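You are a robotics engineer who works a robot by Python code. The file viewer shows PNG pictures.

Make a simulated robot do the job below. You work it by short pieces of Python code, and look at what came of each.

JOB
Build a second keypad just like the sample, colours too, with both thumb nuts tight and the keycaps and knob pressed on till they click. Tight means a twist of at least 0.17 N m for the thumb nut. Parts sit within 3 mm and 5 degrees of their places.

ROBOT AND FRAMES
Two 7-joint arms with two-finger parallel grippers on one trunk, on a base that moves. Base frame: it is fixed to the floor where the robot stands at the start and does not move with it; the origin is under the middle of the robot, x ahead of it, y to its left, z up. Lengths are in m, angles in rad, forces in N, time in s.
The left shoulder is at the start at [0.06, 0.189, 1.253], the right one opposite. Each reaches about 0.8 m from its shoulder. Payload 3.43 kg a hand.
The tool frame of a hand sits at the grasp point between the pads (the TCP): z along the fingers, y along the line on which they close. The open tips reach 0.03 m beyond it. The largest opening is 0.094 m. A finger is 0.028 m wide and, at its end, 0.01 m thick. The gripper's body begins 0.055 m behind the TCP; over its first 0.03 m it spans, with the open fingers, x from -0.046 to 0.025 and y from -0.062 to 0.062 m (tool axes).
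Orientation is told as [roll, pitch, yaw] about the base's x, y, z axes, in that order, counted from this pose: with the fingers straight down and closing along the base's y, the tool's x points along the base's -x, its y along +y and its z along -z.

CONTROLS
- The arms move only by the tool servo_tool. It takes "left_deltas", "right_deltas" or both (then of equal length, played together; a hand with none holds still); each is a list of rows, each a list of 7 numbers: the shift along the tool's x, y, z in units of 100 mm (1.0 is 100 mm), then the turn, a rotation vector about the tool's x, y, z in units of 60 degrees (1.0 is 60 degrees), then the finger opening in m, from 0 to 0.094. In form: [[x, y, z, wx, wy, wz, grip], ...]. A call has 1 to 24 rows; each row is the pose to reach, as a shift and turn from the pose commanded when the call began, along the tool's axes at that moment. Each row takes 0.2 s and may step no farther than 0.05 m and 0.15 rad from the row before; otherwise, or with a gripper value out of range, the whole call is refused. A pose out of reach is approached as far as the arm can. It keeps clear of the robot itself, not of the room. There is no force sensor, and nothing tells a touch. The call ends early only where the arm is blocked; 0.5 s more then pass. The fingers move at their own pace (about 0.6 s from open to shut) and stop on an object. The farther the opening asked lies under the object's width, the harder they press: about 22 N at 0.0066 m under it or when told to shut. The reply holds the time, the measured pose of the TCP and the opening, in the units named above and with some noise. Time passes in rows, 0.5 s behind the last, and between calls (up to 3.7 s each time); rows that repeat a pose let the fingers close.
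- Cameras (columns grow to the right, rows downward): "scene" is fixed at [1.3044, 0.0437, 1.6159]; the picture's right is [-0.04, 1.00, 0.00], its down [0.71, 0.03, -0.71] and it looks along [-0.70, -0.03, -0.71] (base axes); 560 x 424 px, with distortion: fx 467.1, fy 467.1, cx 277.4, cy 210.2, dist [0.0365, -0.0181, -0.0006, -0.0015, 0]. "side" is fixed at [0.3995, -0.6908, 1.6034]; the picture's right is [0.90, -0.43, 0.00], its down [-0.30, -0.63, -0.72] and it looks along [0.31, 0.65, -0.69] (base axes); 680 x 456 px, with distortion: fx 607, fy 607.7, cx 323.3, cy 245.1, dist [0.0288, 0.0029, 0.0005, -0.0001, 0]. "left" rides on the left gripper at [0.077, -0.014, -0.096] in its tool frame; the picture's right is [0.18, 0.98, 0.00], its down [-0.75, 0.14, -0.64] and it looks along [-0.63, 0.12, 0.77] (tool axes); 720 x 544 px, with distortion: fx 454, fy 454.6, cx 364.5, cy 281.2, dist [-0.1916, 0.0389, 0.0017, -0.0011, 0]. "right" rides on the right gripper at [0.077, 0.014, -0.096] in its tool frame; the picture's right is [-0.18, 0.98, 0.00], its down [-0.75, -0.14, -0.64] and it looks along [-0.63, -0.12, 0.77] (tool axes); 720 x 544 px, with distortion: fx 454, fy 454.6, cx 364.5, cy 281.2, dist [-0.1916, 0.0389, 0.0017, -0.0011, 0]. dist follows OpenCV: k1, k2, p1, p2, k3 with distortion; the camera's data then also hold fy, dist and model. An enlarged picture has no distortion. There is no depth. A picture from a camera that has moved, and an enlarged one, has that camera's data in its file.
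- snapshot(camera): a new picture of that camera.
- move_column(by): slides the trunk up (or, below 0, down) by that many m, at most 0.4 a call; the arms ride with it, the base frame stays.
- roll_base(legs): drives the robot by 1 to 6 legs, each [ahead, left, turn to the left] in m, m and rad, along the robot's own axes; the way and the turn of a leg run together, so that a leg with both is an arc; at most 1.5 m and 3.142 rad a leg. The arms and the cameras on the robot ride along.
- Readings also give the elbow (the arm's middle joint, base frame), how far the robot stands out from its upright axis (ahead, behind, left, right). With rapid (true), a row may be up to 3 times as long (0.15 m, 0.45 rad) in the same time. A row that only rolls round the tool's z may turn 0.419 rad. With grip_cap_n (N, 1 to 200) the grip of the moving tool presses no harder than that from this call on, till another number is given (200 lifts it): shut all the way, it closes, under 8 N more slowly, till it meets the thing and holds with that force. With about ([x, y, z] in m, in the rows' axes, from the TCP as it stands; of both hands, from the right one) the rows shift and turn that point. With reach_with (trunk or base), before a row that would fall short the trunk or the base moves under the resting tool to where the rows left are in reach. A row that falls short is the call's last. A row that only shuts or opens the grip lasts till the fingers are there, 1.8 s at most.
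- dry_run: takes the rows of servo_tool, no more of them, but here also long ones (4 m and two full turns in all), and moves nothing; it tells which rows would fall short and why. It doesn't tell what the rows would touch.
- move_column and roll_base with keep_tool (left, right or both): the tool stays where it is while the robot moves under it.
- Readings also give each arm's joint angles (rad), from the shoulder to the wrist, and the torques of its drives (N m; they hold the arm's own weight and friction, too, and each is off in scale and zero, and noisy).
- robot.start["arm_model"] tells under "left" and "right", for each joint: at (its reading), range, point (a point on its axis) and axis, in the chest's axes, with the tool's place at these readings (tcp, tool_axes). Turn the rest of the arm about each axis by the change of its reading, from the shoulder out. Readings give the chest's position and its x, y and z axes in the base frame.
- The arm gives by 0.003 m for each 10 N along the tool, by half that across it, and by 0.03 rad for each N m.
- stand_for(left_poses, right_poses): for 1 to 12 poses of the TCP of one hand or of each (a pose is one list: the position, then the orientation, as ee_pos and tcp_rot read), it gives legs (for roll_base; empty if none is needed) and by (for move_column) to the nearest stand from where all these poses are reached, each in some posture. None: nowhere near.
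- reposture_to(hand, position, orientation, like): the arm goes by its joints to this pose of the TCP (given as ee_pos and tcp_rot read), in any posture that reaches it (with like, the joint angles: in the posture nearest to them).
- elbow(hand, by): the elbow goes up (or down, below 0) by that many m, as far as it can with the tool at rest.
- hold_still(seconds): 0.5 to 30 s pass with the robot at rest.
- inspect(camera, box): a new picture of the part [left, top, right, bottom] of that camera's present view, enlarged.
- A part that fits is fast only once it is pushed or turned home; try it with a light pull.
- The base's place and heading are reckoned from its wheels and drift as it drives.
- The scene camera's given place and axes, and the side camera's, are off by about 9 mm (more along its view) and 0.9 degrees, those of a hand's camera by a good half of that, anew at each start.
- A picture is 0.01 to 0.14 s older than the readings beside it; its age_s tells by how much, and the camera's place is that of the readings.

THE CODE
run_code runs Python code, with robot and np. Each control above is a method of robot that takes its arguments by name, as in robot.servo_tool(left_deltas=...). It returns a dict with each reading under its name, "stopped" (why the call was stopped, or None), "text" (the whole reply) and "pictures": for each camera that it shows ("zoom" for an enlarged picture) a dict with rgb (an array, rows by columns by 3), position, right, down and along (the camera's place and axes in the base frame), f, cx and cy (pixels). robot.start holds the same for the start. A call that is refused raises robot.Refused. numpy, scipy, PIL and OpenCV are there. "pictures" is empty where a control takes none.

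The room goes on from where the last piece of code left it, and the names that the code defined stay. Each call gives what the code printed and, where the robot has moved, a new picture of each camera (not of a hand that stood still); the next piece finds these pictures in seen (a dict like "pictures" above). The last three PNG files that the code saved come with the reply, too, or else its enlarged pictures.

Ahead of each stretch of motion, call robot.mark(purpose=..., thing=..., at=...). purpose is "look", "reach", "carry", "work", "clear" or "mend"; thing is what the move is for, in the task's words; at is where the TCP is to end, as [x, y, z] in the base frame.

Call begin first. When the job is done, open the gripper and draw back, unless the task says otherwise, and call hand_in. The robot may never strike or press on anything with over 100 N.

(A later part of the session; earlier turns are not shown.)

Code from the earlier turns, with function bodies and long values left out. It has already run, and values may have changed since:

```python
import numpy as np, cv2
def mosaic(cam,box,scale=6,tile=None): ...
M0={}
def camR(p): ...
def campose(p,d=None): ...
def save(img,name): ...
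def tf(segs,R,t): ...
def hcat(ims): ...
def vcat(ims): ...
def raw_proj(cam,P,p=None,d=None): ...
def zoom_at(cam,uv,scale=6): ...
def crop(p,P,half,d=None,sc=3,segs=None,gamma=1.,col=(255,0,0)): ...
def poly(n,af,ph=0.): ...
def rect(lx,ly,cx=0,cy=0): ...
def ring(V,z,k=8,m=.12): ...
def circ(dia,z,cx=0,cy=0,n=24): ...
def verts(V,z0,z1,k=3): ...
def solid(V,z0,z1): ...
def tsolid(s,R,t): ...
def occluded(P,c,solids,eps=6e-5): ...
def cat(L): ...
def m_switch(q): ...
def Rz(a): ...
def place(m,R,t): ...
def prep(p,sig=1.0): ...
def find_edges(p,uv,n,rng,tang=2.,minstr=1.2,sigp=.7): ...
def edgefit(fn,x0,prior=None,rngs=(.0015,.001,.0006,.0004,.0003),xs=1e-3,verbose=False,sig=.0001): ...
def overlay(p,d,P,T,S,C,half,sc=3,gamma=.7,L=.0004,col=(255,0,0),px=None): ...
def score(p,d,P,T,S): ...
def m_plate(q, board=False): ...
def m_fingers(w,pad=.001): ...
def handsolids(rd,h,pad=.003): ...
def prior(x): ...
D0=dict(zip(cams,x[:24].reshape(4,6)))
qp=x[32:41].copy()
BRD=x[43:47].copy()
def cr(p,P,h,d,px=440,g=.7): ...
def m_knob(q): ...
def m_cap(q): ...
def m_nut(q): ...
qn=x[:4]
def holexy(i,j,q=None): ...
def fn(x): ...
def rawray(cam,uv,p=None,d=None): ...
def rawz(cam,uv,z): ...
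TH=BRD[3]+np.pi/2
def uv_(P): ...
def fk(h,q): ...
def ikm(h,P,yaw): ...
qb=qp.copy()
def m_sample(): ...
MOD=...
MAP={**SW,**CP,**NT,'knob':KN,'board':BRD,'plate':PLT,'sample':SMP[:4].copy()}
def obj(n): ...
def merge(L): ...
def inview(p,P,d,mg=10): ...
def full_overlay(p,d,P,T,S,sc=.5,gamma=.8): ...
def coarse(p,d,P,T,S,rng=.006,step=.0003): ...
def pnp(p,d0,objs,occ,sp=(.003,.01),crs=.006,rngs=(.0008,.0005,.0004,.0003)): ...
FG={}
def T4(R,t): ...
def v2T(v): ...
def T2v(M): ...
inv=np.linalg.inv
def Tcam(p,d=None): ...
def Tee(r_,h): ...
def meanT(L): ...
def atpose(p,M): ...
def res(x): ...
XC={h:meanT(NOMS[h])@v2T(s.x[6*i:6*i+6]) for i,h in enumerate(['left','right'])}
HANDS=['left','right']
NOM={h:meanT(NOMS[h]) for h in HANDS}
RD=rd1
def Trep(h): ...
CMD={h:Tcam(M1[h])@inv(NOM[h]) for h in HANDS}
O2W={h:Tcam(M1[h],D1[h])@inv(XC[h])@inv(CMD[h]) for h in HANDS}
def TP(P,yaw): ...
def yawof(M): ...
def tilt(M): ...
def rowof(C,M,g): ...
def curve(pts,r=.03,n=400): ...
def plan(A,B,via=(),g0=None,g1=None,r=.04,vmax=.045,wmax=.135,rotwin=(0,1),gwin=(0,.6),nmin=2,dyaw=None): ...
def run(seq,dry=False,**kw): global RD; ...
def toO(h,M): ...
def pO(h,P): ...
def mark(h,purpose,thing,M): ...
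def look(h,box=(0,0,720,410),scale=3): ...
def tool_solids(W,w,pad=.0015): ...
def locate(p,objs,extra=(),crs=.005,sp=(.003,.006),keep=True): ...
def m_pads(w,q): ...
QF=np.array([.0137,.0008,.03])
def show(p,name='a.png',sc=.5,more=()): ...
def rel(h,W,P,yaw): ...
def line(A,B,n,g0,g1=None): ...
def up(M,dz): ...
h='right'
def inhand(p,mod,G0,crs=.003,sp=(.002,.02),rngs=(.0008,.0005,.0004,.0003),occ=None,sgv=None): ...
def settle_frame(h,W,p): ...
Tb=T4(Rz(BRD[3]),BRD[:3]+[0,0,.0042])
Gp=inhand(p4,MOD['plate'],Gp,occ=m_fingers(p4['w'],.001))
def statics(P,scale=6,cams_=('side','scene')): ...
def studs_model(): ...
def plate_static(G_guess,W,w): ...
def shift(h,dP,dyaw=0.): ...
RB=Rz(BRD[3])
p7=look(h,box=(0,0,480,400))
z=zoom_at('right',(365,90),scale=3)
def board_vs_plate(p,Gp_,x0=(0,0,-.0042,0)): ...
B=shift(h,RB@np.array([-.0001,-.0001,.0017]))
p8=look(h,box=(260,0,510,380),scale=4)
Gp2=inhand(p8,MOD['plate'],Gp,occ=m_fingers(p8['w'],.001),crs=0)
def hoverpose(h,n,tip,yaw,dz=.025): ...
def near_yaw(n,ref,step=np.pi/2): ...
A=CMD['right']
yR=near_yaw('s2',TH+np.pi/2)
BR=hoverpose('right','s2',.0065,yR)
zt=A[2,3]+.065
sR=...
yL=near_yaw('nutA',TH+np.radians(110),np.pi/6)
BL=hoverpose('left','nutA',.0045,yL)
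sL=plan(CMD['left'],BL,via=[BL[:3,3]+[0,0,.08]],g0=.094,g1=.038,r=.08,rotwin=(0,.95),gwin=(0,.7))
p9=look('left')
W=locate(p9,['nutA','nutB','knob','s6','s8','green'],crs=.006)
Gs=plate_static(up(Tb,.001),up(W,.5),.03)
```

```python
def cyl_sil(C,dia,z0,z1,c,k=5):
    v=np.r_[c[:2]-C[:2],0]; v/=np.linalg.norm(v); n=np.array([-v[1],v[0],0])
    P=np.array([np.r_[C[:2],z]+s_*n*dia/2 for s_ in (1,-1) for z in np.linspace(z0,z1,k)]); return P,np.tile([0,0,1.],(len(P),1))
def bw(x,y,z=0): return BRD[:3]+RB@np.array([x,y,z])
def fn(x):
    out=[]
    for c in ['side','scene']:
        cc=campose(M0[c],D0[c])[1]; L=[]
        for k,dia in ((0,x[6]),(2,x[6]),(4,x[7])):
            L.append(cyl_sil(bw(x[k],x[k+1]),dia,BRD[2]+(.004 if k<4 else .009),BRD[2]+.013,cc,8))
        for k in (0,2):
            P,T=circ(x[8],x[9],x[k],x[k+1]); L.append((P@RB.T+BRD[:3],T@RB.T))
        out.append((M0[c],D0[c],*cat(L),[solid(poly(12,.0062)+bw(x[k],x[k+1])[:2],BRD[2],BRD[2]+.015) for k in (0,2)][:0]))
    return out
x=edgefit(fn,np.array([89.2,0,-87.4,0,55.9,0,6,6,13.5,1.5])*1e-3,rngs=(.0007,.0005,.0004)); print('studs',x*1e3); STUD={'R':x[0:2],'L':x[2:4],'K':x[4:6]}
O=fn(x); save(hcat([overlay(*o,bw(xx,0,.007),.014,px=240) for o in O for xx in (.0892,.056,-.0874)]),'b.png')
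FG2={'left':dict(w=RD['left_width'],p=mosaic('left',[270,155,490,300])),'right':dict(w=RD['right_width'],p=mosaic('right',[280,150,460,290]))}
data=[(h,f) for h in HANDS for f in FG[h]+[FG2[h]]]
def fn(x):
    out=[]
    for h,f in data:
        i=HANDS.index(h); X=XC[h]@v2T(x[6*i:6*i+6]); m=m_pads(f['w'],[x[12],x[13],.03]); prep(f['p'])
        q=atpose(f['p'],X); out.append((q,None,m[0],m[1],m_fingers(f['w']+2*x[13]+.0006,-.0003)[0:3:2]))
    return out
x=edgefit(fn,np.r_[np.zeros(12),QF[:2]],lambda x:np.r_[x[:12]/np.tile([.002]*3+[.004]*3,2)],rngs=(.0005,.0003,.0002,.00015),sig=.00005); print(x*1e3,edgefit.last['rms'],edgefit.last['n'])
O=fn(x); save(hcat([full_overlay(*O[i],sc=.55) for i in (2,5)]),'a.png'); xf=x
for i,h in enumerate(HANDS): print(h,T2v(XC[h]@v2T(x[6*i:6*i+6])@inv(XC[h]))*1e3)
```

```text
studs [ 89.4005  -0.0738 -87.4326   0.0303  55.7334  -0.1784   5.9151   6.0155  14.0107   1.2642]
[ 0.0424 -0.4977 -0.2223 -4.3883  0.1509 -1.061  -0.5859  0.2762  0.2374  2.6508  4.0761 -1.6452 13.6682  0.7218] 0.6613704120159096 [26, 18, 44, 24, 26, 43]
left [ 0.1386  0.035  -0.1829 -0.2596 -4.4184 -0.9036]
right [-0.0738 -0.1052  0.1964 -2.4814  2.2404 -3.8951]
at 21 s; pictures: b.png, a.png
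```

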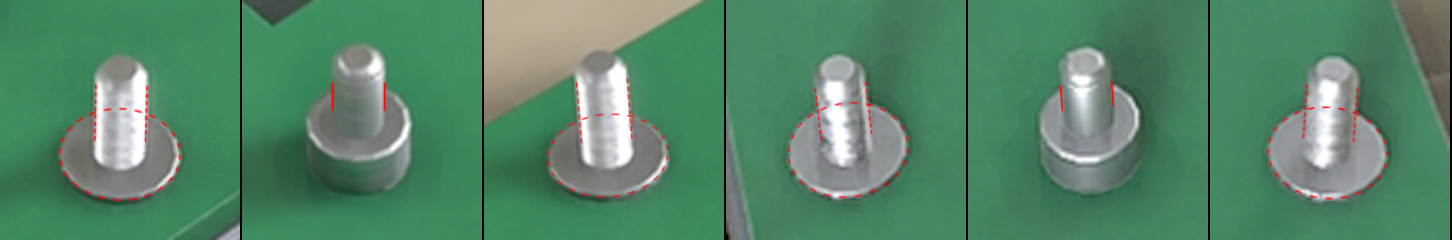

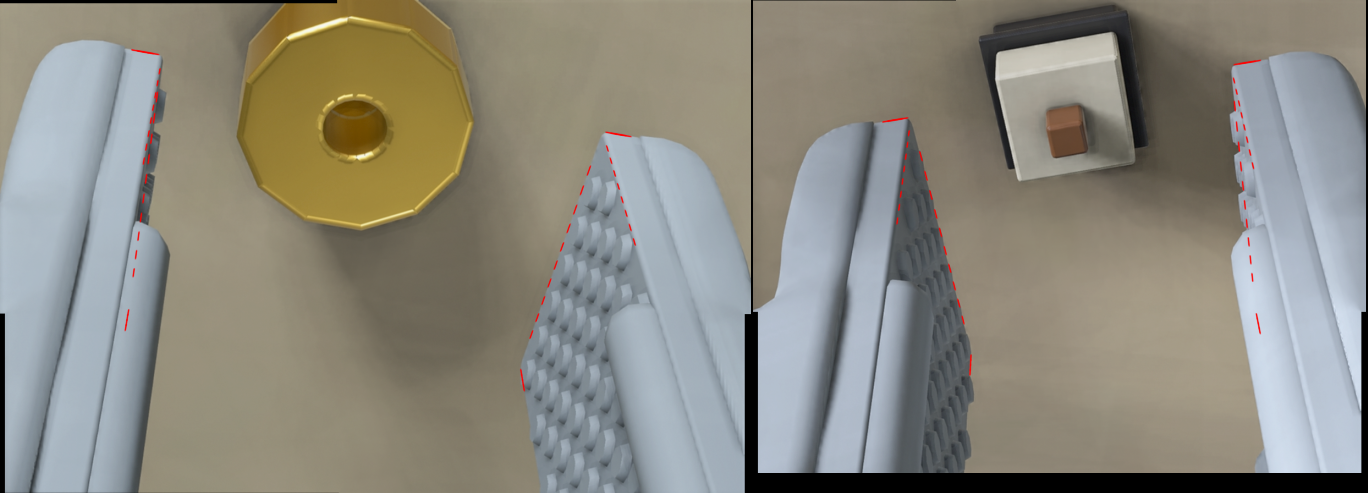

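```python
for i,h in enumerate(HANDS):
    dv=T2v(XC[h]@v2T(xf[6*i:6*i+6])@inv(XC[h])); dT=v2T(np.r_[0,0,0,0,0,dv[5]]); tipn=(v2T(dv)@[0,0,.03,1])[:3]; dT[:3,3]=tipn-[0,0,.03]
    XC[h]=dT@XC[h]
QF=np.array([xf[12],xf[13],.03])
def m_plate2(holes=True,skip=()):
    L=[ring(rect(qp[0],qp[1]),0,24,.04)]
    for i in range(4):
        for j in range(2):
            if (i,j) not in skip: L.append(ring(rect(qp[3],qp[3],*holexy(i,j)[:2]),0,4,.18))
    return (*cat(L),[solid(rect(qp[0],qp[1]),-.003,-.0002)])
MOD['plate']=m_plate2(); MAP['plate']=np.r_[bw(.0001,.0002,.0052),BRD[3]+.001]
h='left'; W=p9['meas']@inv(XC[h]); settle_frame(h,W,p9)
B=rel(h,W,MAP['nutA'][:3]+[0,0,.0342],yL)
run({h:line(CMD[h],B,3,.038)+[(B,.038),(B,.012)]})
pg=look(h,box=(270,130,490,300),scale=3.3)
G0=inv(TP(MAP['nutA'][:3]+[0,0,.0345],yL))@T4(Rz(MAP['nutA'][3]),MAP['nutA'][:3])
Gn=inhand(pg,MOD['nutA'],G0,sgv=[.002,.002,.002,.01,.01,.05])
q=atpose(pg,XC[h]); save(full_overlay(q,None,*merge([pg['held'],m_pads(pg['w'],QF)]),sc=.8),'a.png')
```

```text
left t=22.0 n=5 w=0.0239 ee-cmd [-0.5  0.7 -0.9  1.   0.   2.5] 
   q [0.094, 0.775, 0.874, 1.667, -0.005, -0.175, 1.847] tau [0.69, -11.34, -4.85, -0.91, 0.17, -0.13, -0.06]
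held: rms 0.92 n=59 pos [ 1.24 -0.11 34.29] rot vs guess [ 3.7 25.4 17.5]
at 22 s; pictures: scene, left, side, a.png
```

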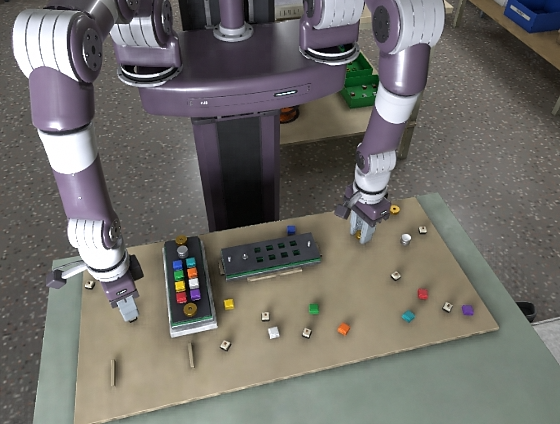

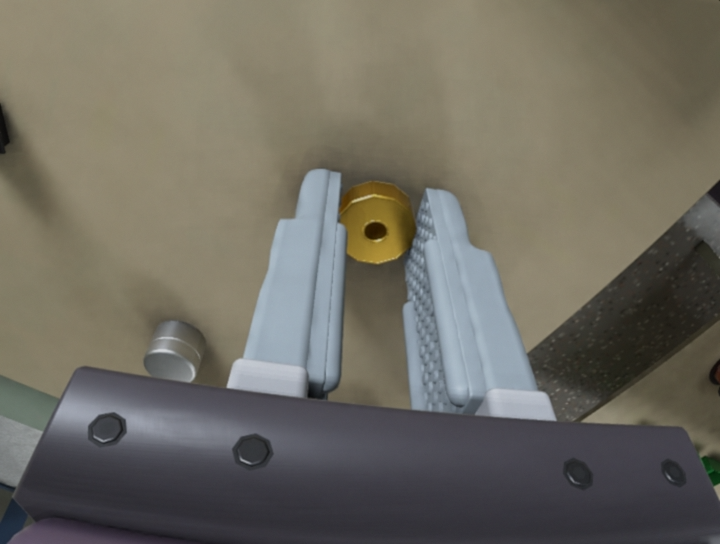

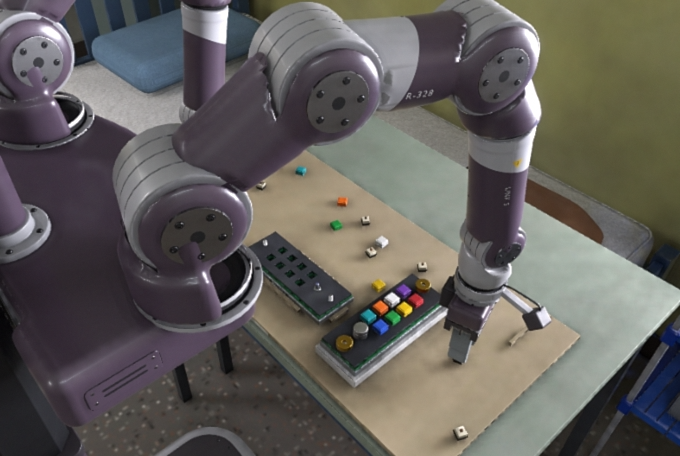

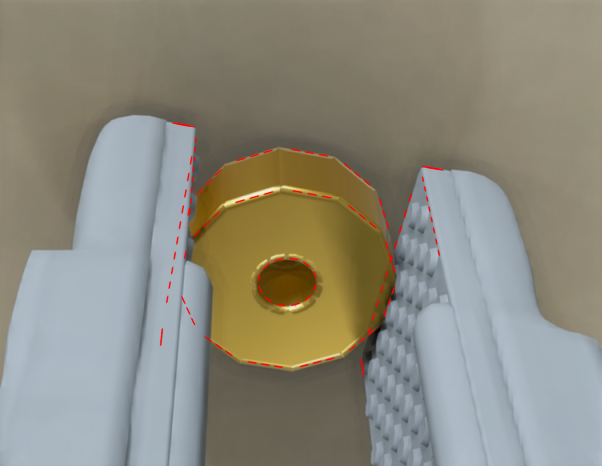

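```python
p10=look(h,box=(0,0,480,400)); W=locate(p10,['nutA','knob','s6'],crs=.003)
G0=inv(W)@T4(Rz(MAP['nutA'][3]),MAP['nutA'][:3]); print(G0[:3,3]*1e3)
G0[:3,:3]=Rz(np.arctan2(G0[1,0],G0[0,0]))@np.diag([1,-1,-1.])
Gn=inhand(pg,MOD['nutA'],G0,sgv=[.002,.002,.00002,.0002,.0002,.05])
q_=np.array(RD['left_joint angles'])
yS=TH+2.5; Ps=bw(*STUD['L'],.015)
Wt=TP(Ps+[0,0,.003+Gn[2,3]],yS); Wt[:3,3]-=Wt[:3,:3]@np.r_[Gn[:2,3],0]
B=toO(h,Wt); A=CMD[h]; zt=B[2,3]+.02
seq=plan(A,B,via=[np.r_[A[:2,3],zt],np.r_[B[:2,3],zt]],g0=.012,g1=.012,r=.03,vmax=.035,rotwin=(.1,.9))
mark(h,'carry','the first thumb nut onto the left stud',up(B,-.004))
run({h:seq})
def plate_ref(): 
    return place(merge([MOD['plate']]),Rz(MAP['plate'][3]),MAP['plate'][:3])
def held_solids(W,G,mod): M=W@G; return [tsolid(s_,M[:3,:3],M[:3,3]) for s_ in mod[2]]
p11=look(h); W0=O2W[h]@p11['rep']@inv(NOM[h])
W=locate(p11,['plate','blue'],extra=held_solids(W0,Gn,m_nut(qn+[.004,.002,0,-.002])),crs=.004)
Gn2=inhand(p11,MOD['nutA'],Gn,sgv=[.002,.002,.00002,.0002,.0002,.05],crs=0)
print('nut foot vs stud tip',RB.T@((W@Gn2)[:3,3]-Ps)*1e3)
P,T=circ(.006,.010,*STUD['L']); show(p11,sc=.45,more=[place((P,T,[]),RB,BRD[:3])])
```

```text
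left fit rms 0.82 n=101 tool [0.5978 0.1988 0.8476] yaw-TH 1.9239 tilt [ 0.     -0.0005] vs pred [-0.67  0.29 -0.66] [-0.  -1.6 -0.1]
[ 0.6315 -0.0042 34.5007]
held: rms 0.81 n=60 pos [ 0.64 -0.03 34.5 ] rot vs guess [-0.   0.  13.5]
left t=24.1 n=8 w=0.0239 ee-cmd [ 0.7  0.9 -0.4  1.  -6.   2.4] 
   q [-0.38, 0.667, 0.827, 1.663, 0.213, -0.016, 2.679] tau [0.73, -12.52, -5.48, -1.77, 0.13, -0.06, -0.03]
left fit rms 0.72 n=155 tool [0.6477 0.0772 0.8845] yaw-TH 2.5006 tilt [0.005  0.0062] vs pred [-1.5  -0.77  0.12] [0.5 3.4 0.4]
held: rms 1.05 n=60 pos [ 0.79  0.07 34.5 ] rot vs guess [0.  0.  4.9]
nut foot vs stud tip [ 2.6234 -0.1419  3.503 ]
at 24 s; pictures: scene, left, side, a.png
```

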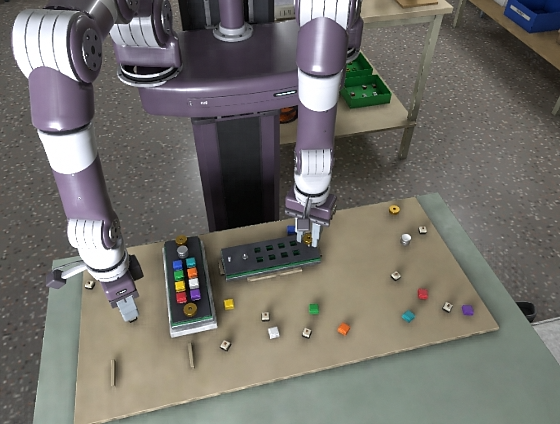

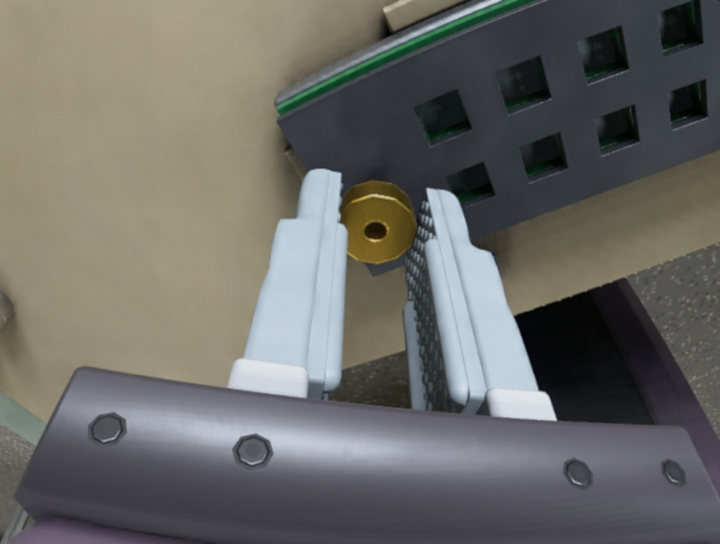

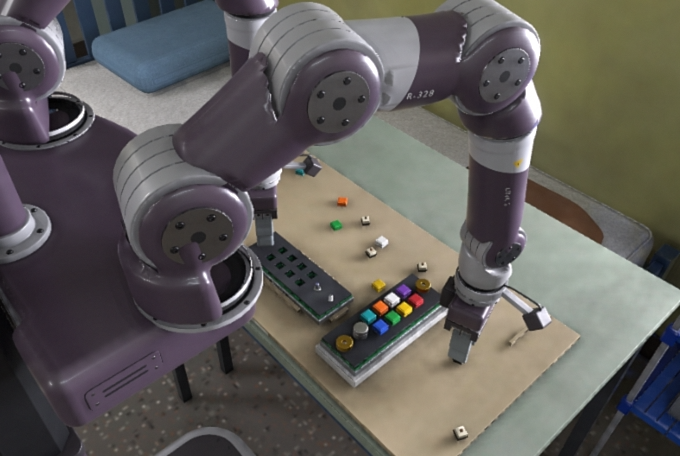

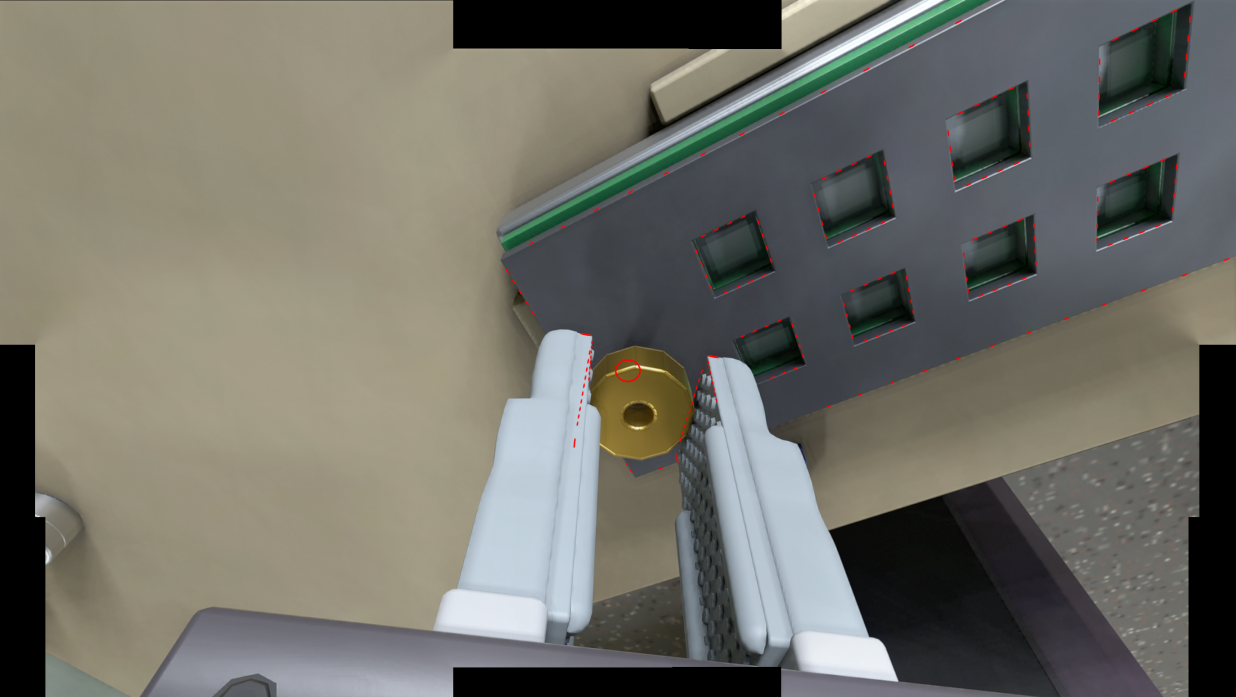

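```python
def relook(h,objs,G,mod,box=(200,0,720,330),crs=.003):
    p=look(h,box=box); W0=O2W[h]@p['rep']@inv(NOM[h])
    W=locate(p,objs,extra=held_solids(W0,G,mod),crs=crs); return p,W
NUTFAT=m_nut(qn+[.004,.002,0,-.002])
settle_frame(h,W,p11); Gn=(Gn+Gn2)/2; Gn[:3,:3]=Gn2[:3,:3]
e=(W@Gn)[:3,3]-Ps
B=shift(h,[-e[0],-e[1],-.0028])
run({h:line(CMD[h],B,2,.012)})
p12,W=relook(h,['plate'],Gn,NUTFAT)
print('nut foot vs stud tip',RB.T@((W@Gn)[:3,3]-Ps)*1e3)
def peek(P,half=.025,px=480,name='b.png',g=.7):
    zz=statics(P); save(hcat([cr(z,P,half,D0[c],px=px,g=g) for c,z in zz.items()]),name); return zz
zz=peek(Ps,.03)
```

```text
left t=24.7 n=2 w=0.0239 ee-cmd [ 2.3  1.  -1.6  1.  -5.   2.4] 
   q [-0.368, 0.663, 0.848, 1.642, 0.204, -0.01, 2.676] tau [1.03, -10.42, -4.86, -0.83, 0.28, -0.09, -0.14]
left fit rms 0.62 n=155 tool [0.6487 0.0803 0.8829] yaw-TH 2.5006 tilt [0.004  0.0044] vs pred [ 2.22 -0.03 -0.9 ] [0.7 0.7 0.4]
nut foot vs stud tip [-0.0589  1.7215  1.9534]
at 25 s; pictures: scene, left, side, b.png
```

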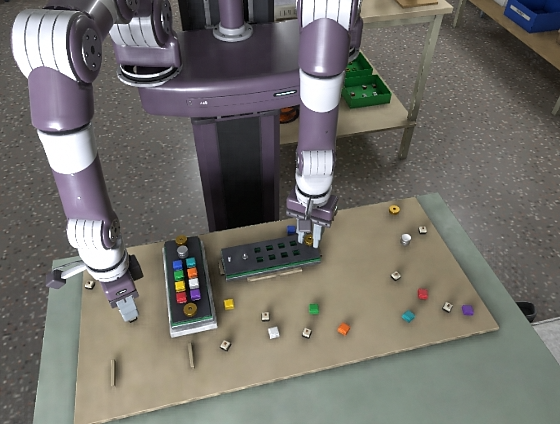

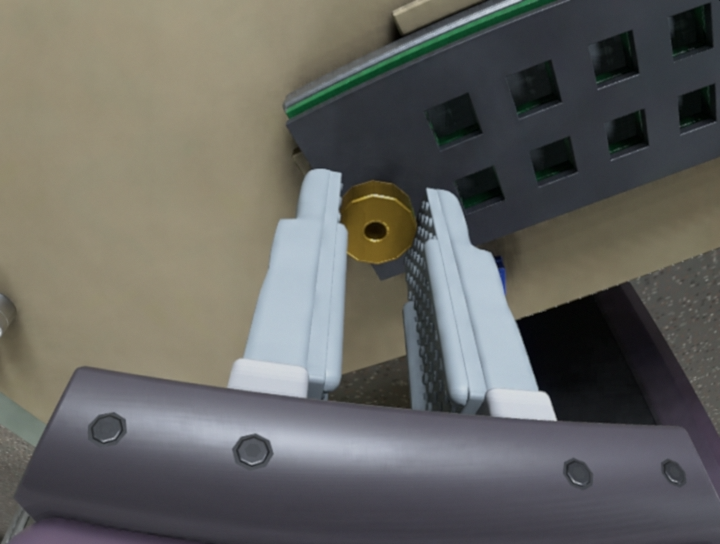

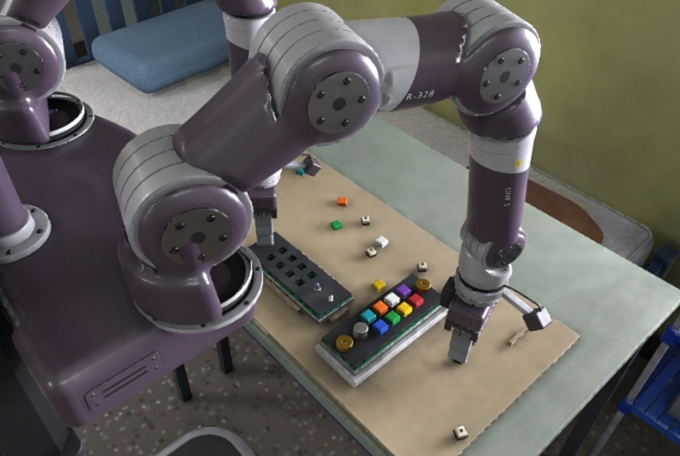

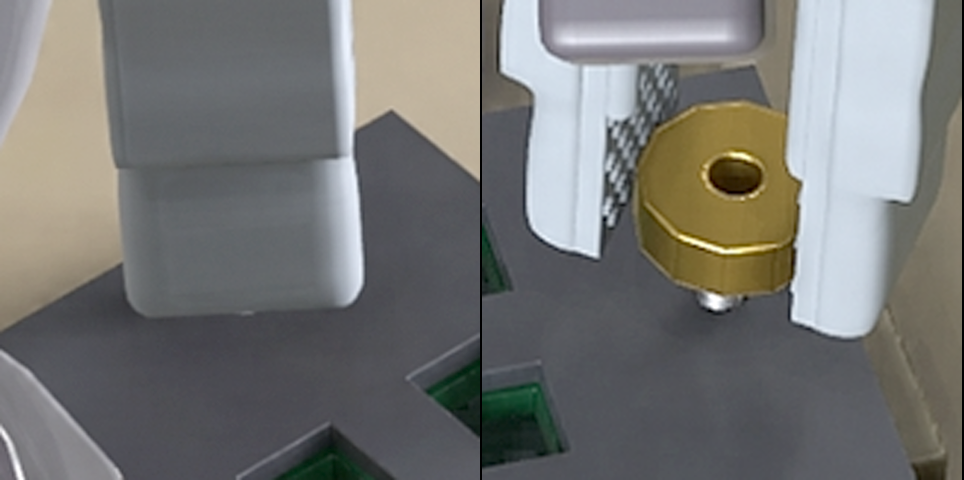

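```python
settle_frame(h,W,p12); e=(W@Gn)[:3,3]-Ps
B=shift(h,[-e[0]*.8,-e[1]*.8,-.0018])
run({h:line(CMD[h],B,2,.012)})
p13,W=relook(h,['plate'],Gn,NUTFAT)
print('nut foot vs stud tip',RB.T@((W@Gn)[:3,3]-Ps)*1e3)
zz=peek(Ps,.03,px=360)
```

```text
left t=25.3 n=2 w=0.0239 ee-cmd [ 3.3  0.2 -3.3  1.  -2.   2.4] 
   q [-0.367, 0.654, 0.862, 1.635, 0.201, -0.01, 2.677] tau [0.8, -9.09, -3.65, -0.37, 0.18, 0.05, -0.09]
left fit rms 0.65 n=154 tool [0.6486 0.0803 0.8828] yaw-TH 2.5008 tilt [0.0032 0.003 ] vs pred [-1.1  -0.11  1.14] [-0.2  3.1  2.6]
nut foot vs stud tip [-0.1062  1.6727  1.8073]
at 25 s; pictures: scene, side, b.png
```

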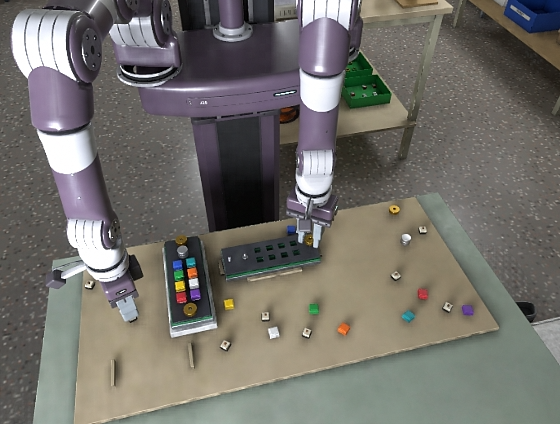

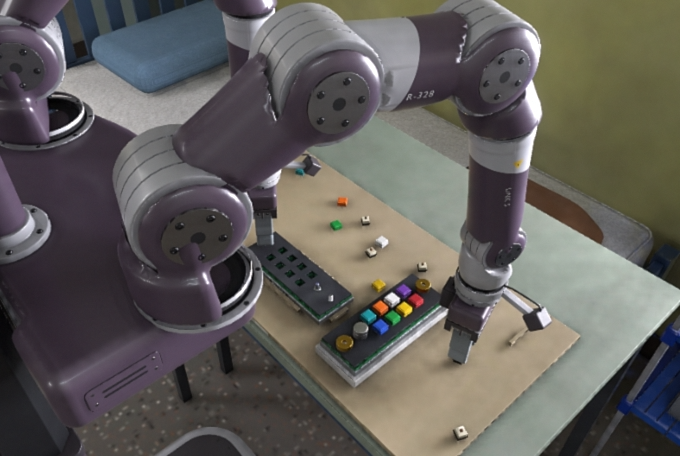

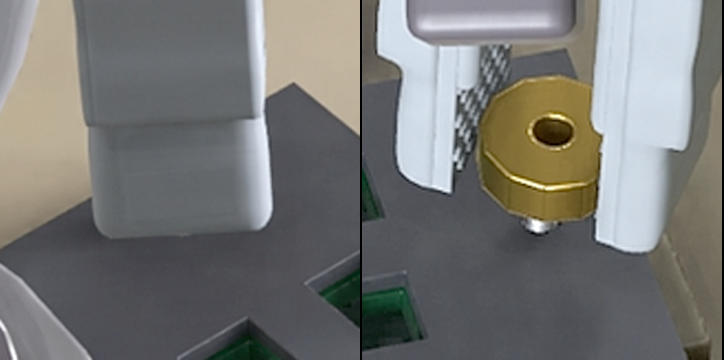

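```python
def studwire(xy,top,dia=.006):
    return place((*cat([circ(dia,top-.0015,*xy,n=16),circ(dia-.003,top,*xy,n=10),circ(dia,.0052,*xy,n=16)]),[]),RB,BRD[:3])
M=W@Gn; nm=place(m_nut(qn),M[:3,:3],M[:3,3]); sw_=studwire(STUD['L'],.015); pl_=obj('plate')
m=merge([nm,sw_,(pl_[0],pl_[1],[]),place(m_pads(.0239,QF),W[:3,:3],W[:3,3])])
ims=[overlay(zz['scene'],D0['scene'],m[0],m[1],nm[2],Ps,.03,px=600),overlay(zz['side'],D0['side'],m[0],m[1],[],Ps,.03,px=600)]
zr=statics(bw(.073,0,.01)); m=merge([studwire(STUD['R'],.015),studwire(STUD['K'],.0167),(pl_[0],pl_[1],[])])
ims2=[overlay(z,D0[c],*m,bw(.073,0,.01),.03,px=600) for c,z in zr.items()]
save(vcat([hcat(ims),hcat(ims2)]),'b.png')
```

```text
at 25 s; pictures: b.png
```

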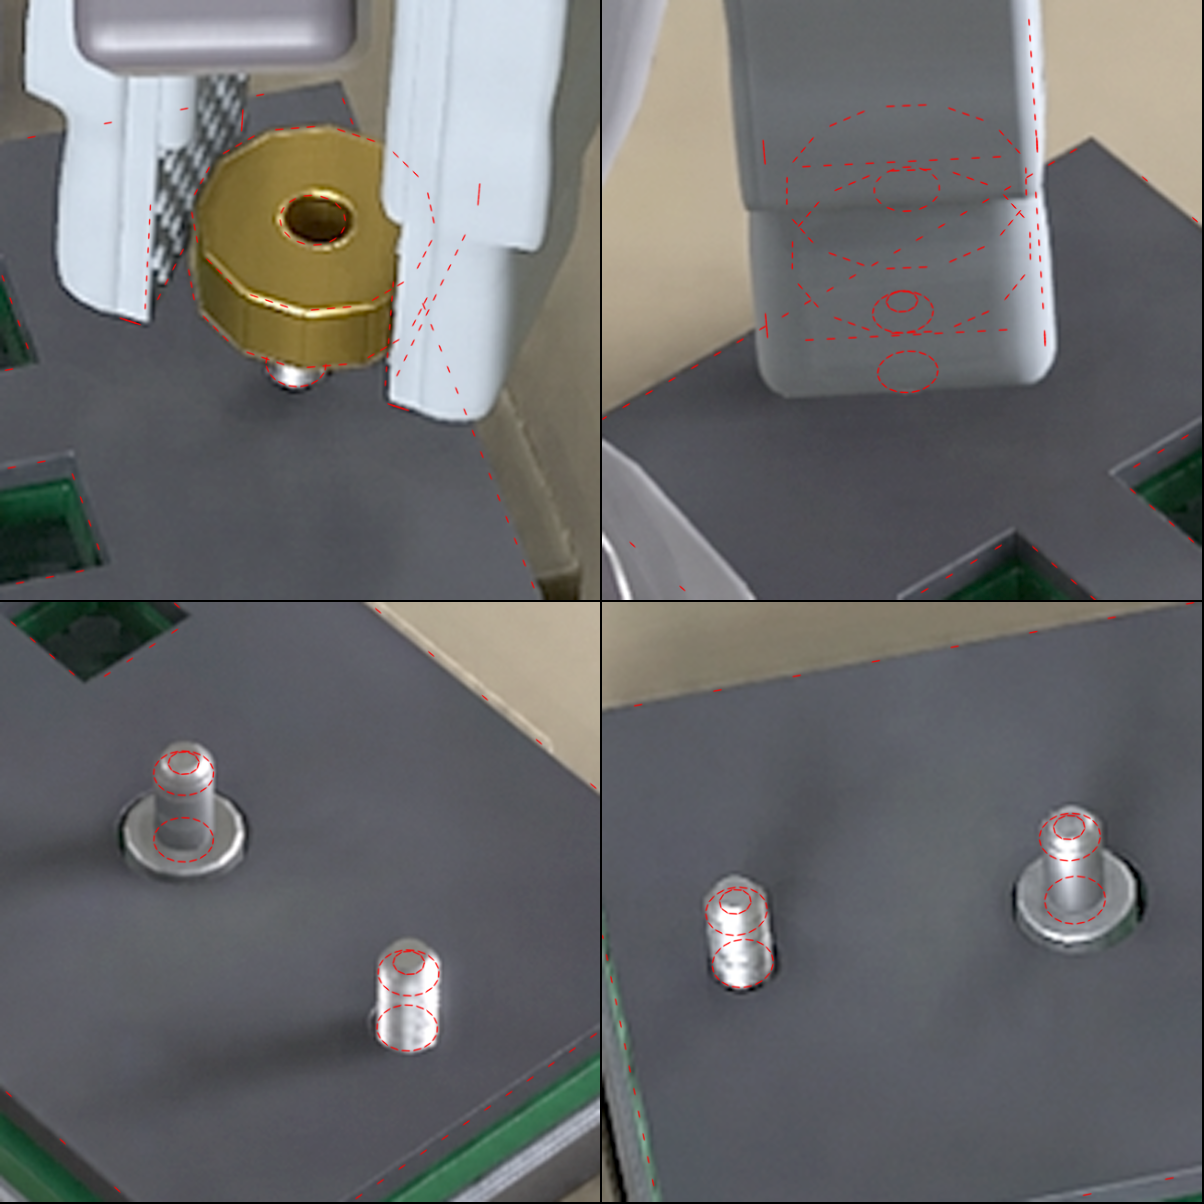

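```python
Ps=bw(*STUD['L'],.0166)
B=shift(h,RB@np.array([0,0,.0027]))
run({h:[(B,.012)]})
p13,W=relook(h,['plate'],Gn,NUTFAT)
print('nut foot vs stud tip',RB.T@((W@Gn)[:3,3]-Ps)*1e3)
save(np.zeros((8,8,3),np.uint8),'b.png')
```

```text
left t=25.8 n=1 w=0.0239 ee-cmd [ 0.6 -0.5 -1.1  3.  -1.   2.4] 
   q [-0.368, 0.639, 0.885, 1.628, 0.197, -0.014, 2.683] tau [0.47, -10.32, -5.06, -0.36, 0.28, 0.05, -0.11]
left fit rms 0.64 n=154 tool [0.6466 0.0805 0.8828] yaw-TH 2.5005 tilt [0.0042 0.0009] vs pred [-1.55 -0.85  0.09] [-1.1  1.2  2.6]
nut foot vs stud tip [-0.8341 -0.1406  0.1635]
at 26 s; pictures: scene, side, b.png
```

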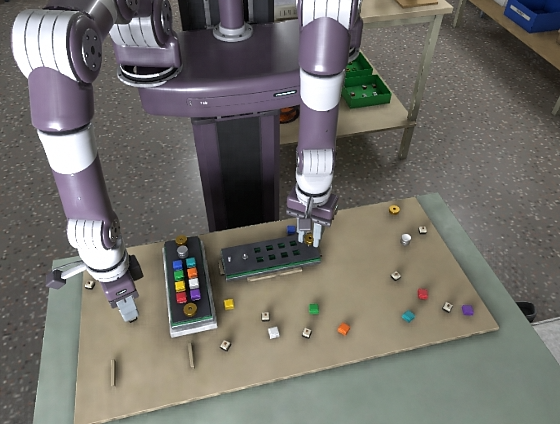

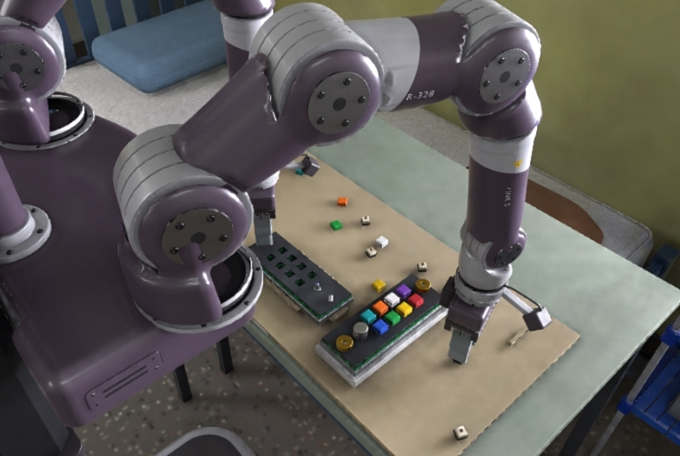

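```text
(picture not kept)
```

```python
B1=shift(h,RB@np.array([.0010,.0001,.0003])); B2=up(B1,-.0018)
run({h:[(B1,.012),(B1,.012),(B2,.012)]})
p13,W=relook(h,['plate'],Gn,NUTFAT)
print('nut foot vs stud tip',RB.T@((W@Gn)[:3,3]-Ps)*1e3)
save(np.zeros((8,8,3),np.uint8),'b.png')
```

```text
left t=27.4 n=3 w=0.0239 ee-cmd [ 0.1  0.6 -0.8  3.  -1.   2.4] 
   q [-0.37, 0.644, 0.887, 1.623, 0.197, -0.014, 2.683] tau [1.39, -11.6, -5.21, -1.08, 0.15, 0.06, -0.05]
left fit rms 0.66 n=154 tool [0.6469 0.0799 0.8813] yaw-TH 2.5002 tilt [0.0039 0.0018] vs pred [-1.53  0.44  1.59] [0.6 1.3 2.1]
nut foot vs stud tip [-0.1335 -0.0262 -1.3007]
at 27 s; pictures: scene, side, b.png
```

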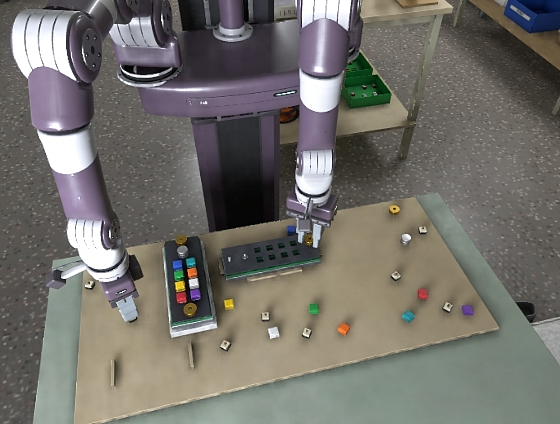

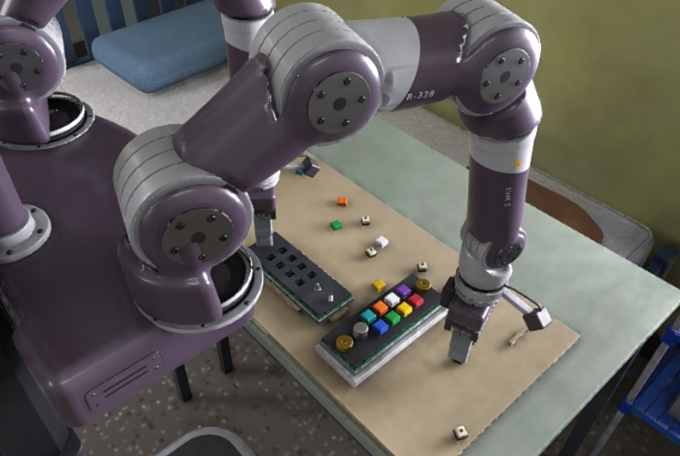

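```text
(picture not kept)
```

```python
B=shift(h,[0,0,-.004])
run({h:line(CMD[h],B,2,.012)})
p13,W=relook(h,['plate'],Gn,NUTFAT)
print('nut foot vs stud tip',RB.T@((W@Gn)[:3,3]-Ps)*1e3,'above plate',((W@Gn)[2,3]-MAP['plate'][2])*1e3)
def roll_rows(C,total,n,dz=0.,g=.012,c=(0,0)):
    out=[]; w=np.minimum(1,np.minimum((np.arange(n)+1)/1.6,(n-np.arange(n))/1.6)); f=np.cumsum(w)/w.sum()
    for a in f:
        Tc=T4(np.eye(3),[c[0],c[1],0]); out.append((C@Tc@T4(Rz(total*a),[0,0,dz*a])@inv(Tc),g))
    return out
for dz,c in [(0,(0,0)),(.002,(0,0)),(.002,(.0007,0))]:
    try: print(dz,c,robot.dry_run(left_deltas=[rowof(CMD[h],M,g) for M,g in roll_rows(CMD[h],2.9,8,dz,c=c)])['text'])
    except robot.Refused as ex: print(dz,c,'refused',ex)
print(RD['text'])
save(np.zeros((8,8,3),np.uint8),'b.png')
```

```text
left t=28.1 n=2 w=0.0239 ee-cmd [ 0.1  0.2 -0.6  1.  -2.   2.4] 
   q [-0.37, 0.646, 0.908, 1.597, 0.194, -0.012, 2.686] tau [0.8, -10.81, -5.19, -0.66, 0.27, 0.0, -0.11]
left fit rms 0.63 n=154 tool [0.6467 0.0798 0.8773] yaw-TH 2.5007 tilt [0.0029 0.0014] vs pred [-1.92 -0.71  0.58] [-0.3  1.2  0.9]
nut foot vs stud tip [-0.082  -0.2182 -5.3351] above plate 6.064896797566055
0 (0, 0) every row is in reach
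0.002 (0, 0) every row is in reach
0.002 (0.0007, 0) every row is in reach
time_s: 28.1
left_ee_pos: [0.647, 0.0751, 0.874]
left_tcp_rot: [-0.001, -0.002, 2.782]
left_width: 0.0239
left_joint angles: [-0.37, 0.646, 0.908, 1.597, 0.194, -0.012, 2.686]
left_joint torques: [0.8, -10.81, -5.19, -0.66, 0.27, 0.0, -0.11]
left_elbow: [0.6134, 0.0783, 1.3517]
right_ee_pos: [0.8332, -0.2764, 0.8723]
right_tcp_rot: [-0.001, -0.001, 2.165]
right_width: 0.0281
right_joint angles: [0.318, 0.934, 0.499, 1.536, 0.01, 0.175, -2.22]
right_joint torques: [0.45, -13.64, -7.69, -1.45, 0.01, -0.01, -0.07]
right_elbow: [0.7511, -0.2706, 1.3377]
left joints allow a turn about the tool's z of: [6.283, -2.967]
trunk travel left (down, up): [-0.828, 0.162]
robot x, y, heading: [0.3531, -0.0963, 0.272]
stands out: [0.467, 0.249, 0.272, 0.407]
chest position: [0.3553, -0.095, 1.2553]
chest axes: [[0.963, 0.2694, -0.0019], [-0.2694, 0.963, 0.001], [0.0021, -0.0005, 1.0]]
at 28 s; pictures: scene, left, side, b.png
```

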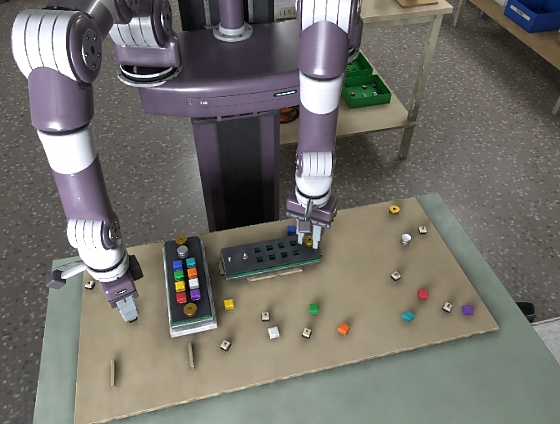

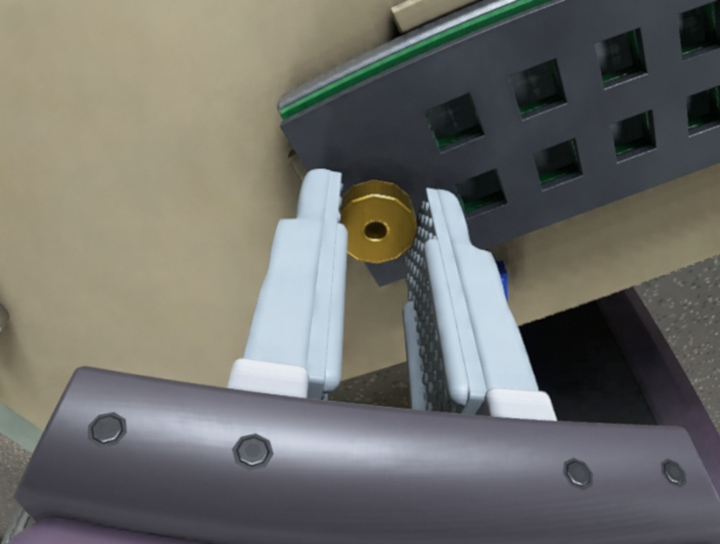

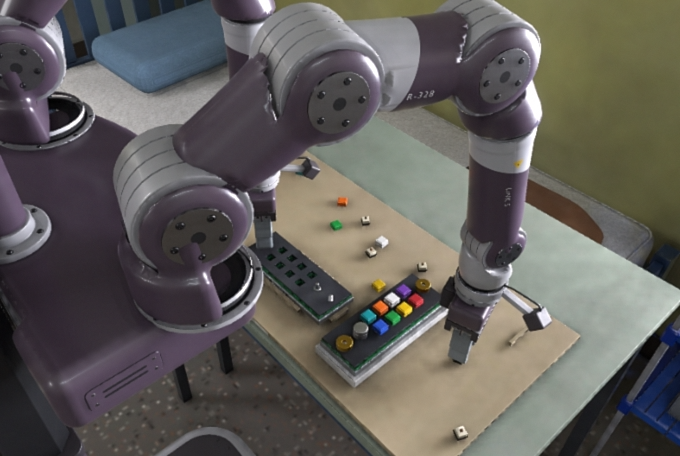

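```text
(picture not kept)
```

```python
B=shift(h,[0,0,-.004])
run({h:line(CMD[h],B,2,.012)})
p13,W=relook(h,['plate'],Gn,NUTFAT)
print('nut foot vs stud tip',RB.T@((W@Gn)[:3,3]-Ps)*1e3,'above plate',((W@Gn)[2,3]-MAP['plate'][2])*1e3)
Gn2=inhand(p13,MOD['nutA'],Gn,sgv=[.0001,.002,.002,.0002,.0002,.05],crs=0)
save(np.zeros((8,8,3),np.uint8),'b.png')
```

```text
left t=28.8 n=2 w=0.0239 ee-cmd [ 0.3 -0.3 -2.7  1.  -2.   2.4] 
   q [-0.368, 0.648, 0.916, 1.585, 0.192, -0.009, 2.686] tau [0.99, -9.59, -4.35, -1.13, 0.25, -0.21, -0.12]
left fit rms 0.63 n=152 tool [0.6469 0.0795 0.8758] yaw-TH 2.5007 tilt [0.0027 0.0011] vs pred [-1.47 -0.59  0.66] [-1.8  1.1  1.7]
nut foot vs stud tip [ 0.2669 -0.1297 -6.746 ] above plate 4.653971008709568
held: rms 0.98 n=61 pos [ 0.81  0.11 34.74] rot vs guess [  0.    0.  -15.1]
at 29 s; pictures: scene, side, b.png
```

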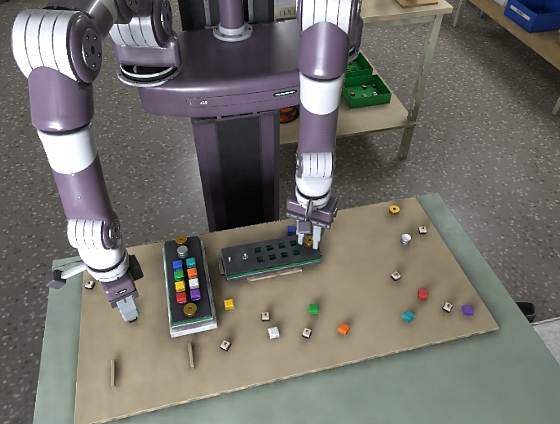

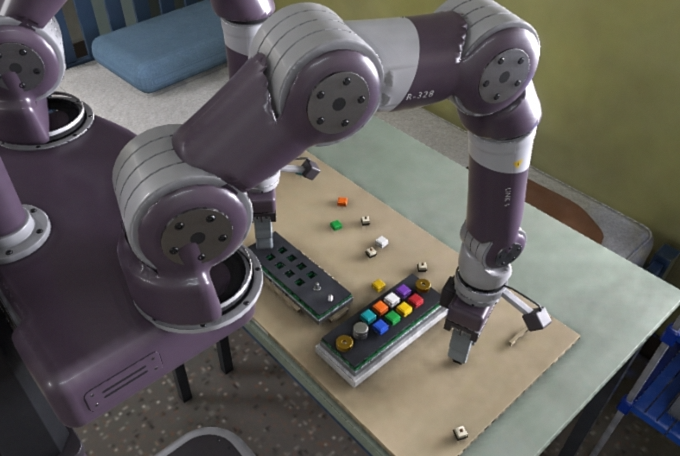

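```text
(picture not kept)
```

```python
mark(h,'work','screw the first thumb nut down',up(CMD[h],-.002))
try:
    run({h:roll_rows(CMD[h],5.3,15,.0005,c=(.0007,0))})
except robot.Refused as ex:
    print('refused',ex)
p14,W=relook(h,['plate'],Gn,NUTFAT,box=(0,0,720,330))
Gn2=inhand(p14,MOD['nutA'],Gn,sgv=[.0001,.002,.002,.0002,.0002,.05],crs=0)
print('nut foot vs stud',RB.T@((W@Gn)[:3,3]-Ps)*1e3,'above plate',((W@Gn)[2,3]-MAP['plate'][2])*1e3)
save(np.zeros((8,8,3),np.uint8),'b.png')
```

```text
left t=32.5 n=15 w=0.0239 ee-cmd [ 0.7 -0.3 -3.5 -2.   0.  -1.6] 
   q [-0.368, 0.632, 0.951, 1.559, -2.257, 0.0, -0.162] tau [0.81, -9.17, -3.99, -0.17, 0.18, -0.33, -0.08]
left fit rms 0.51 n=105 tool [0.6469 0.079  0.8747] yaw-TH -2.7979 tilt [-0.0011  0.0009] vs pred [-0.43 -1.33  1.54] [-1.4 -0.6  1.9]
held: rms 0.94 n=60 pos [ 0.8   0.02 34.29] rot vs guess [-0.   0.  15.1]
nut foot vs stud [ 0.1986 -0.1649 -7.8683] above plate 3.5316815759975917
at 32 s; pictures: scene, left, side, b.png
```

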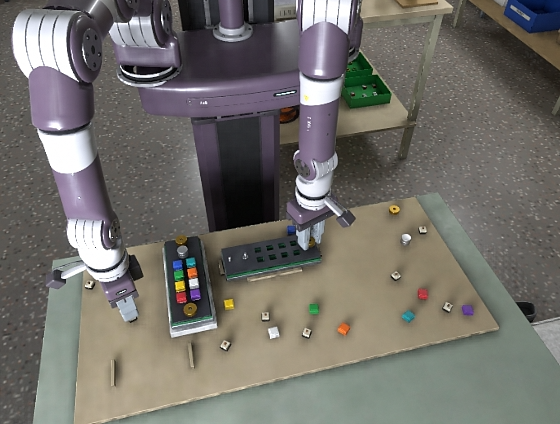

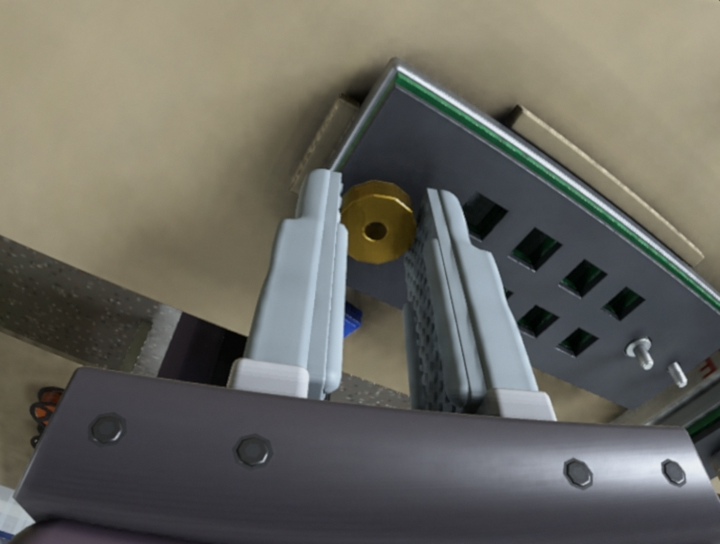

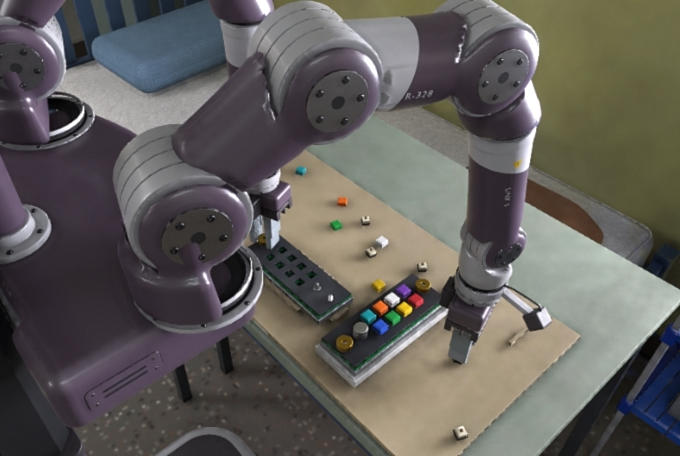

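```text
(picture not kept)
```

```python
def allow(h): return RD.get(h+" joints allow a turn about the tool's z of")
print([k for k in RD if 'allow' in k],allow(h))
seq=roll_rows(CMD[h],2.8,8,0.,c=(.0007,0)); print(run({h:seq},dry=True)['text'])
```

```text
["left joints allow a turn about the tool's z of"] [3.316, -6.283]
every row is in reach
at 32 s; pictures: scene, side
```

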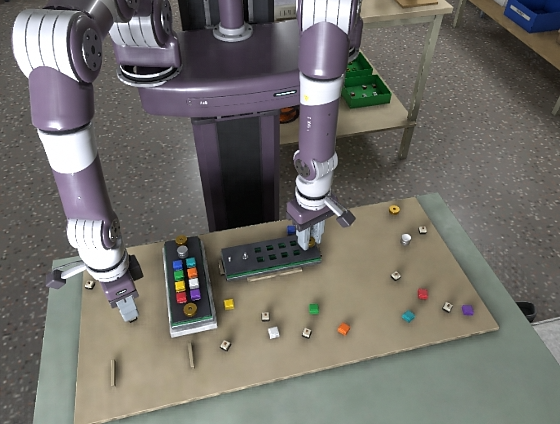

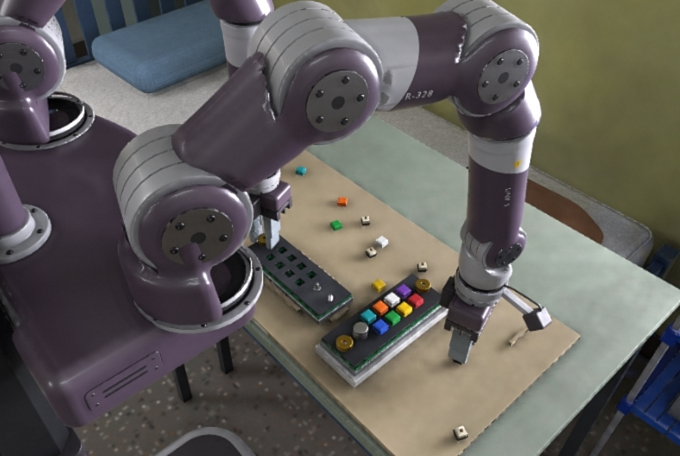

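```python
def nutstate(Ps,box=(0,0,720,330),objs=('plate',)):
    global W,pn,Gn2
    pn,W=relook(h,list(objs),Gn,NUTFAT,box=box)
    Gn2=inhand(pn,MOD['nutA'],Gn,sgv=[.0001,.002,.002,.0002,.0002,.15],crs=0)
    print('   nut vs stud',np.round(RB.T@((W@Gn)[:3,3]-Ps)*1e3,2)[:2],'foot above plate %.2f (grip as first) %.2f (refit)'%(((W@Gn)[2,3]-MAP['plate'][2])*1e3,((W@Gn2)[2,3]-MAP['plate'][2])*1e3),'allow',allow(h))
    save(np.zeros((8,8,3),np.uint8),'b.png')
run({h:roll_rows(CMD[h],2.8,8,-.002,c=(.0007,0))})
nutstate(Ps)
```

```text
left t=34.4 n=8 w=0.0239 ee-cmd [-0.3  0.7  0.6  2.   0.   5.6] 
   q [-0.367, 0.623, 0.965, 1.548, -2.88, 0.0, -2.347] tau [1.22, -11.85, -5.78, -0.92, 0.27, -0.37, -0.09]
left fit rms 0.95 n=107 tool [0.6487 0.0805 0.8732] yaw-TH 0.6782 tilt [-0.0047  0.0116] vs pred [ 0.83 -0.28 -0.21] [-3.8 14.1 -0.2]
held: rms 1.06 n=59 pos [ 0.97  0.02 34.28] rot vs guess [-0.  -0.  21.8]
   nut vs stud [-0.09  0.37] foot above plate 2.04 (grip as first) 2.26 (refit) allow [0.524, -6.283]
at 34 s; pictures: scene, left, side, b.png
```

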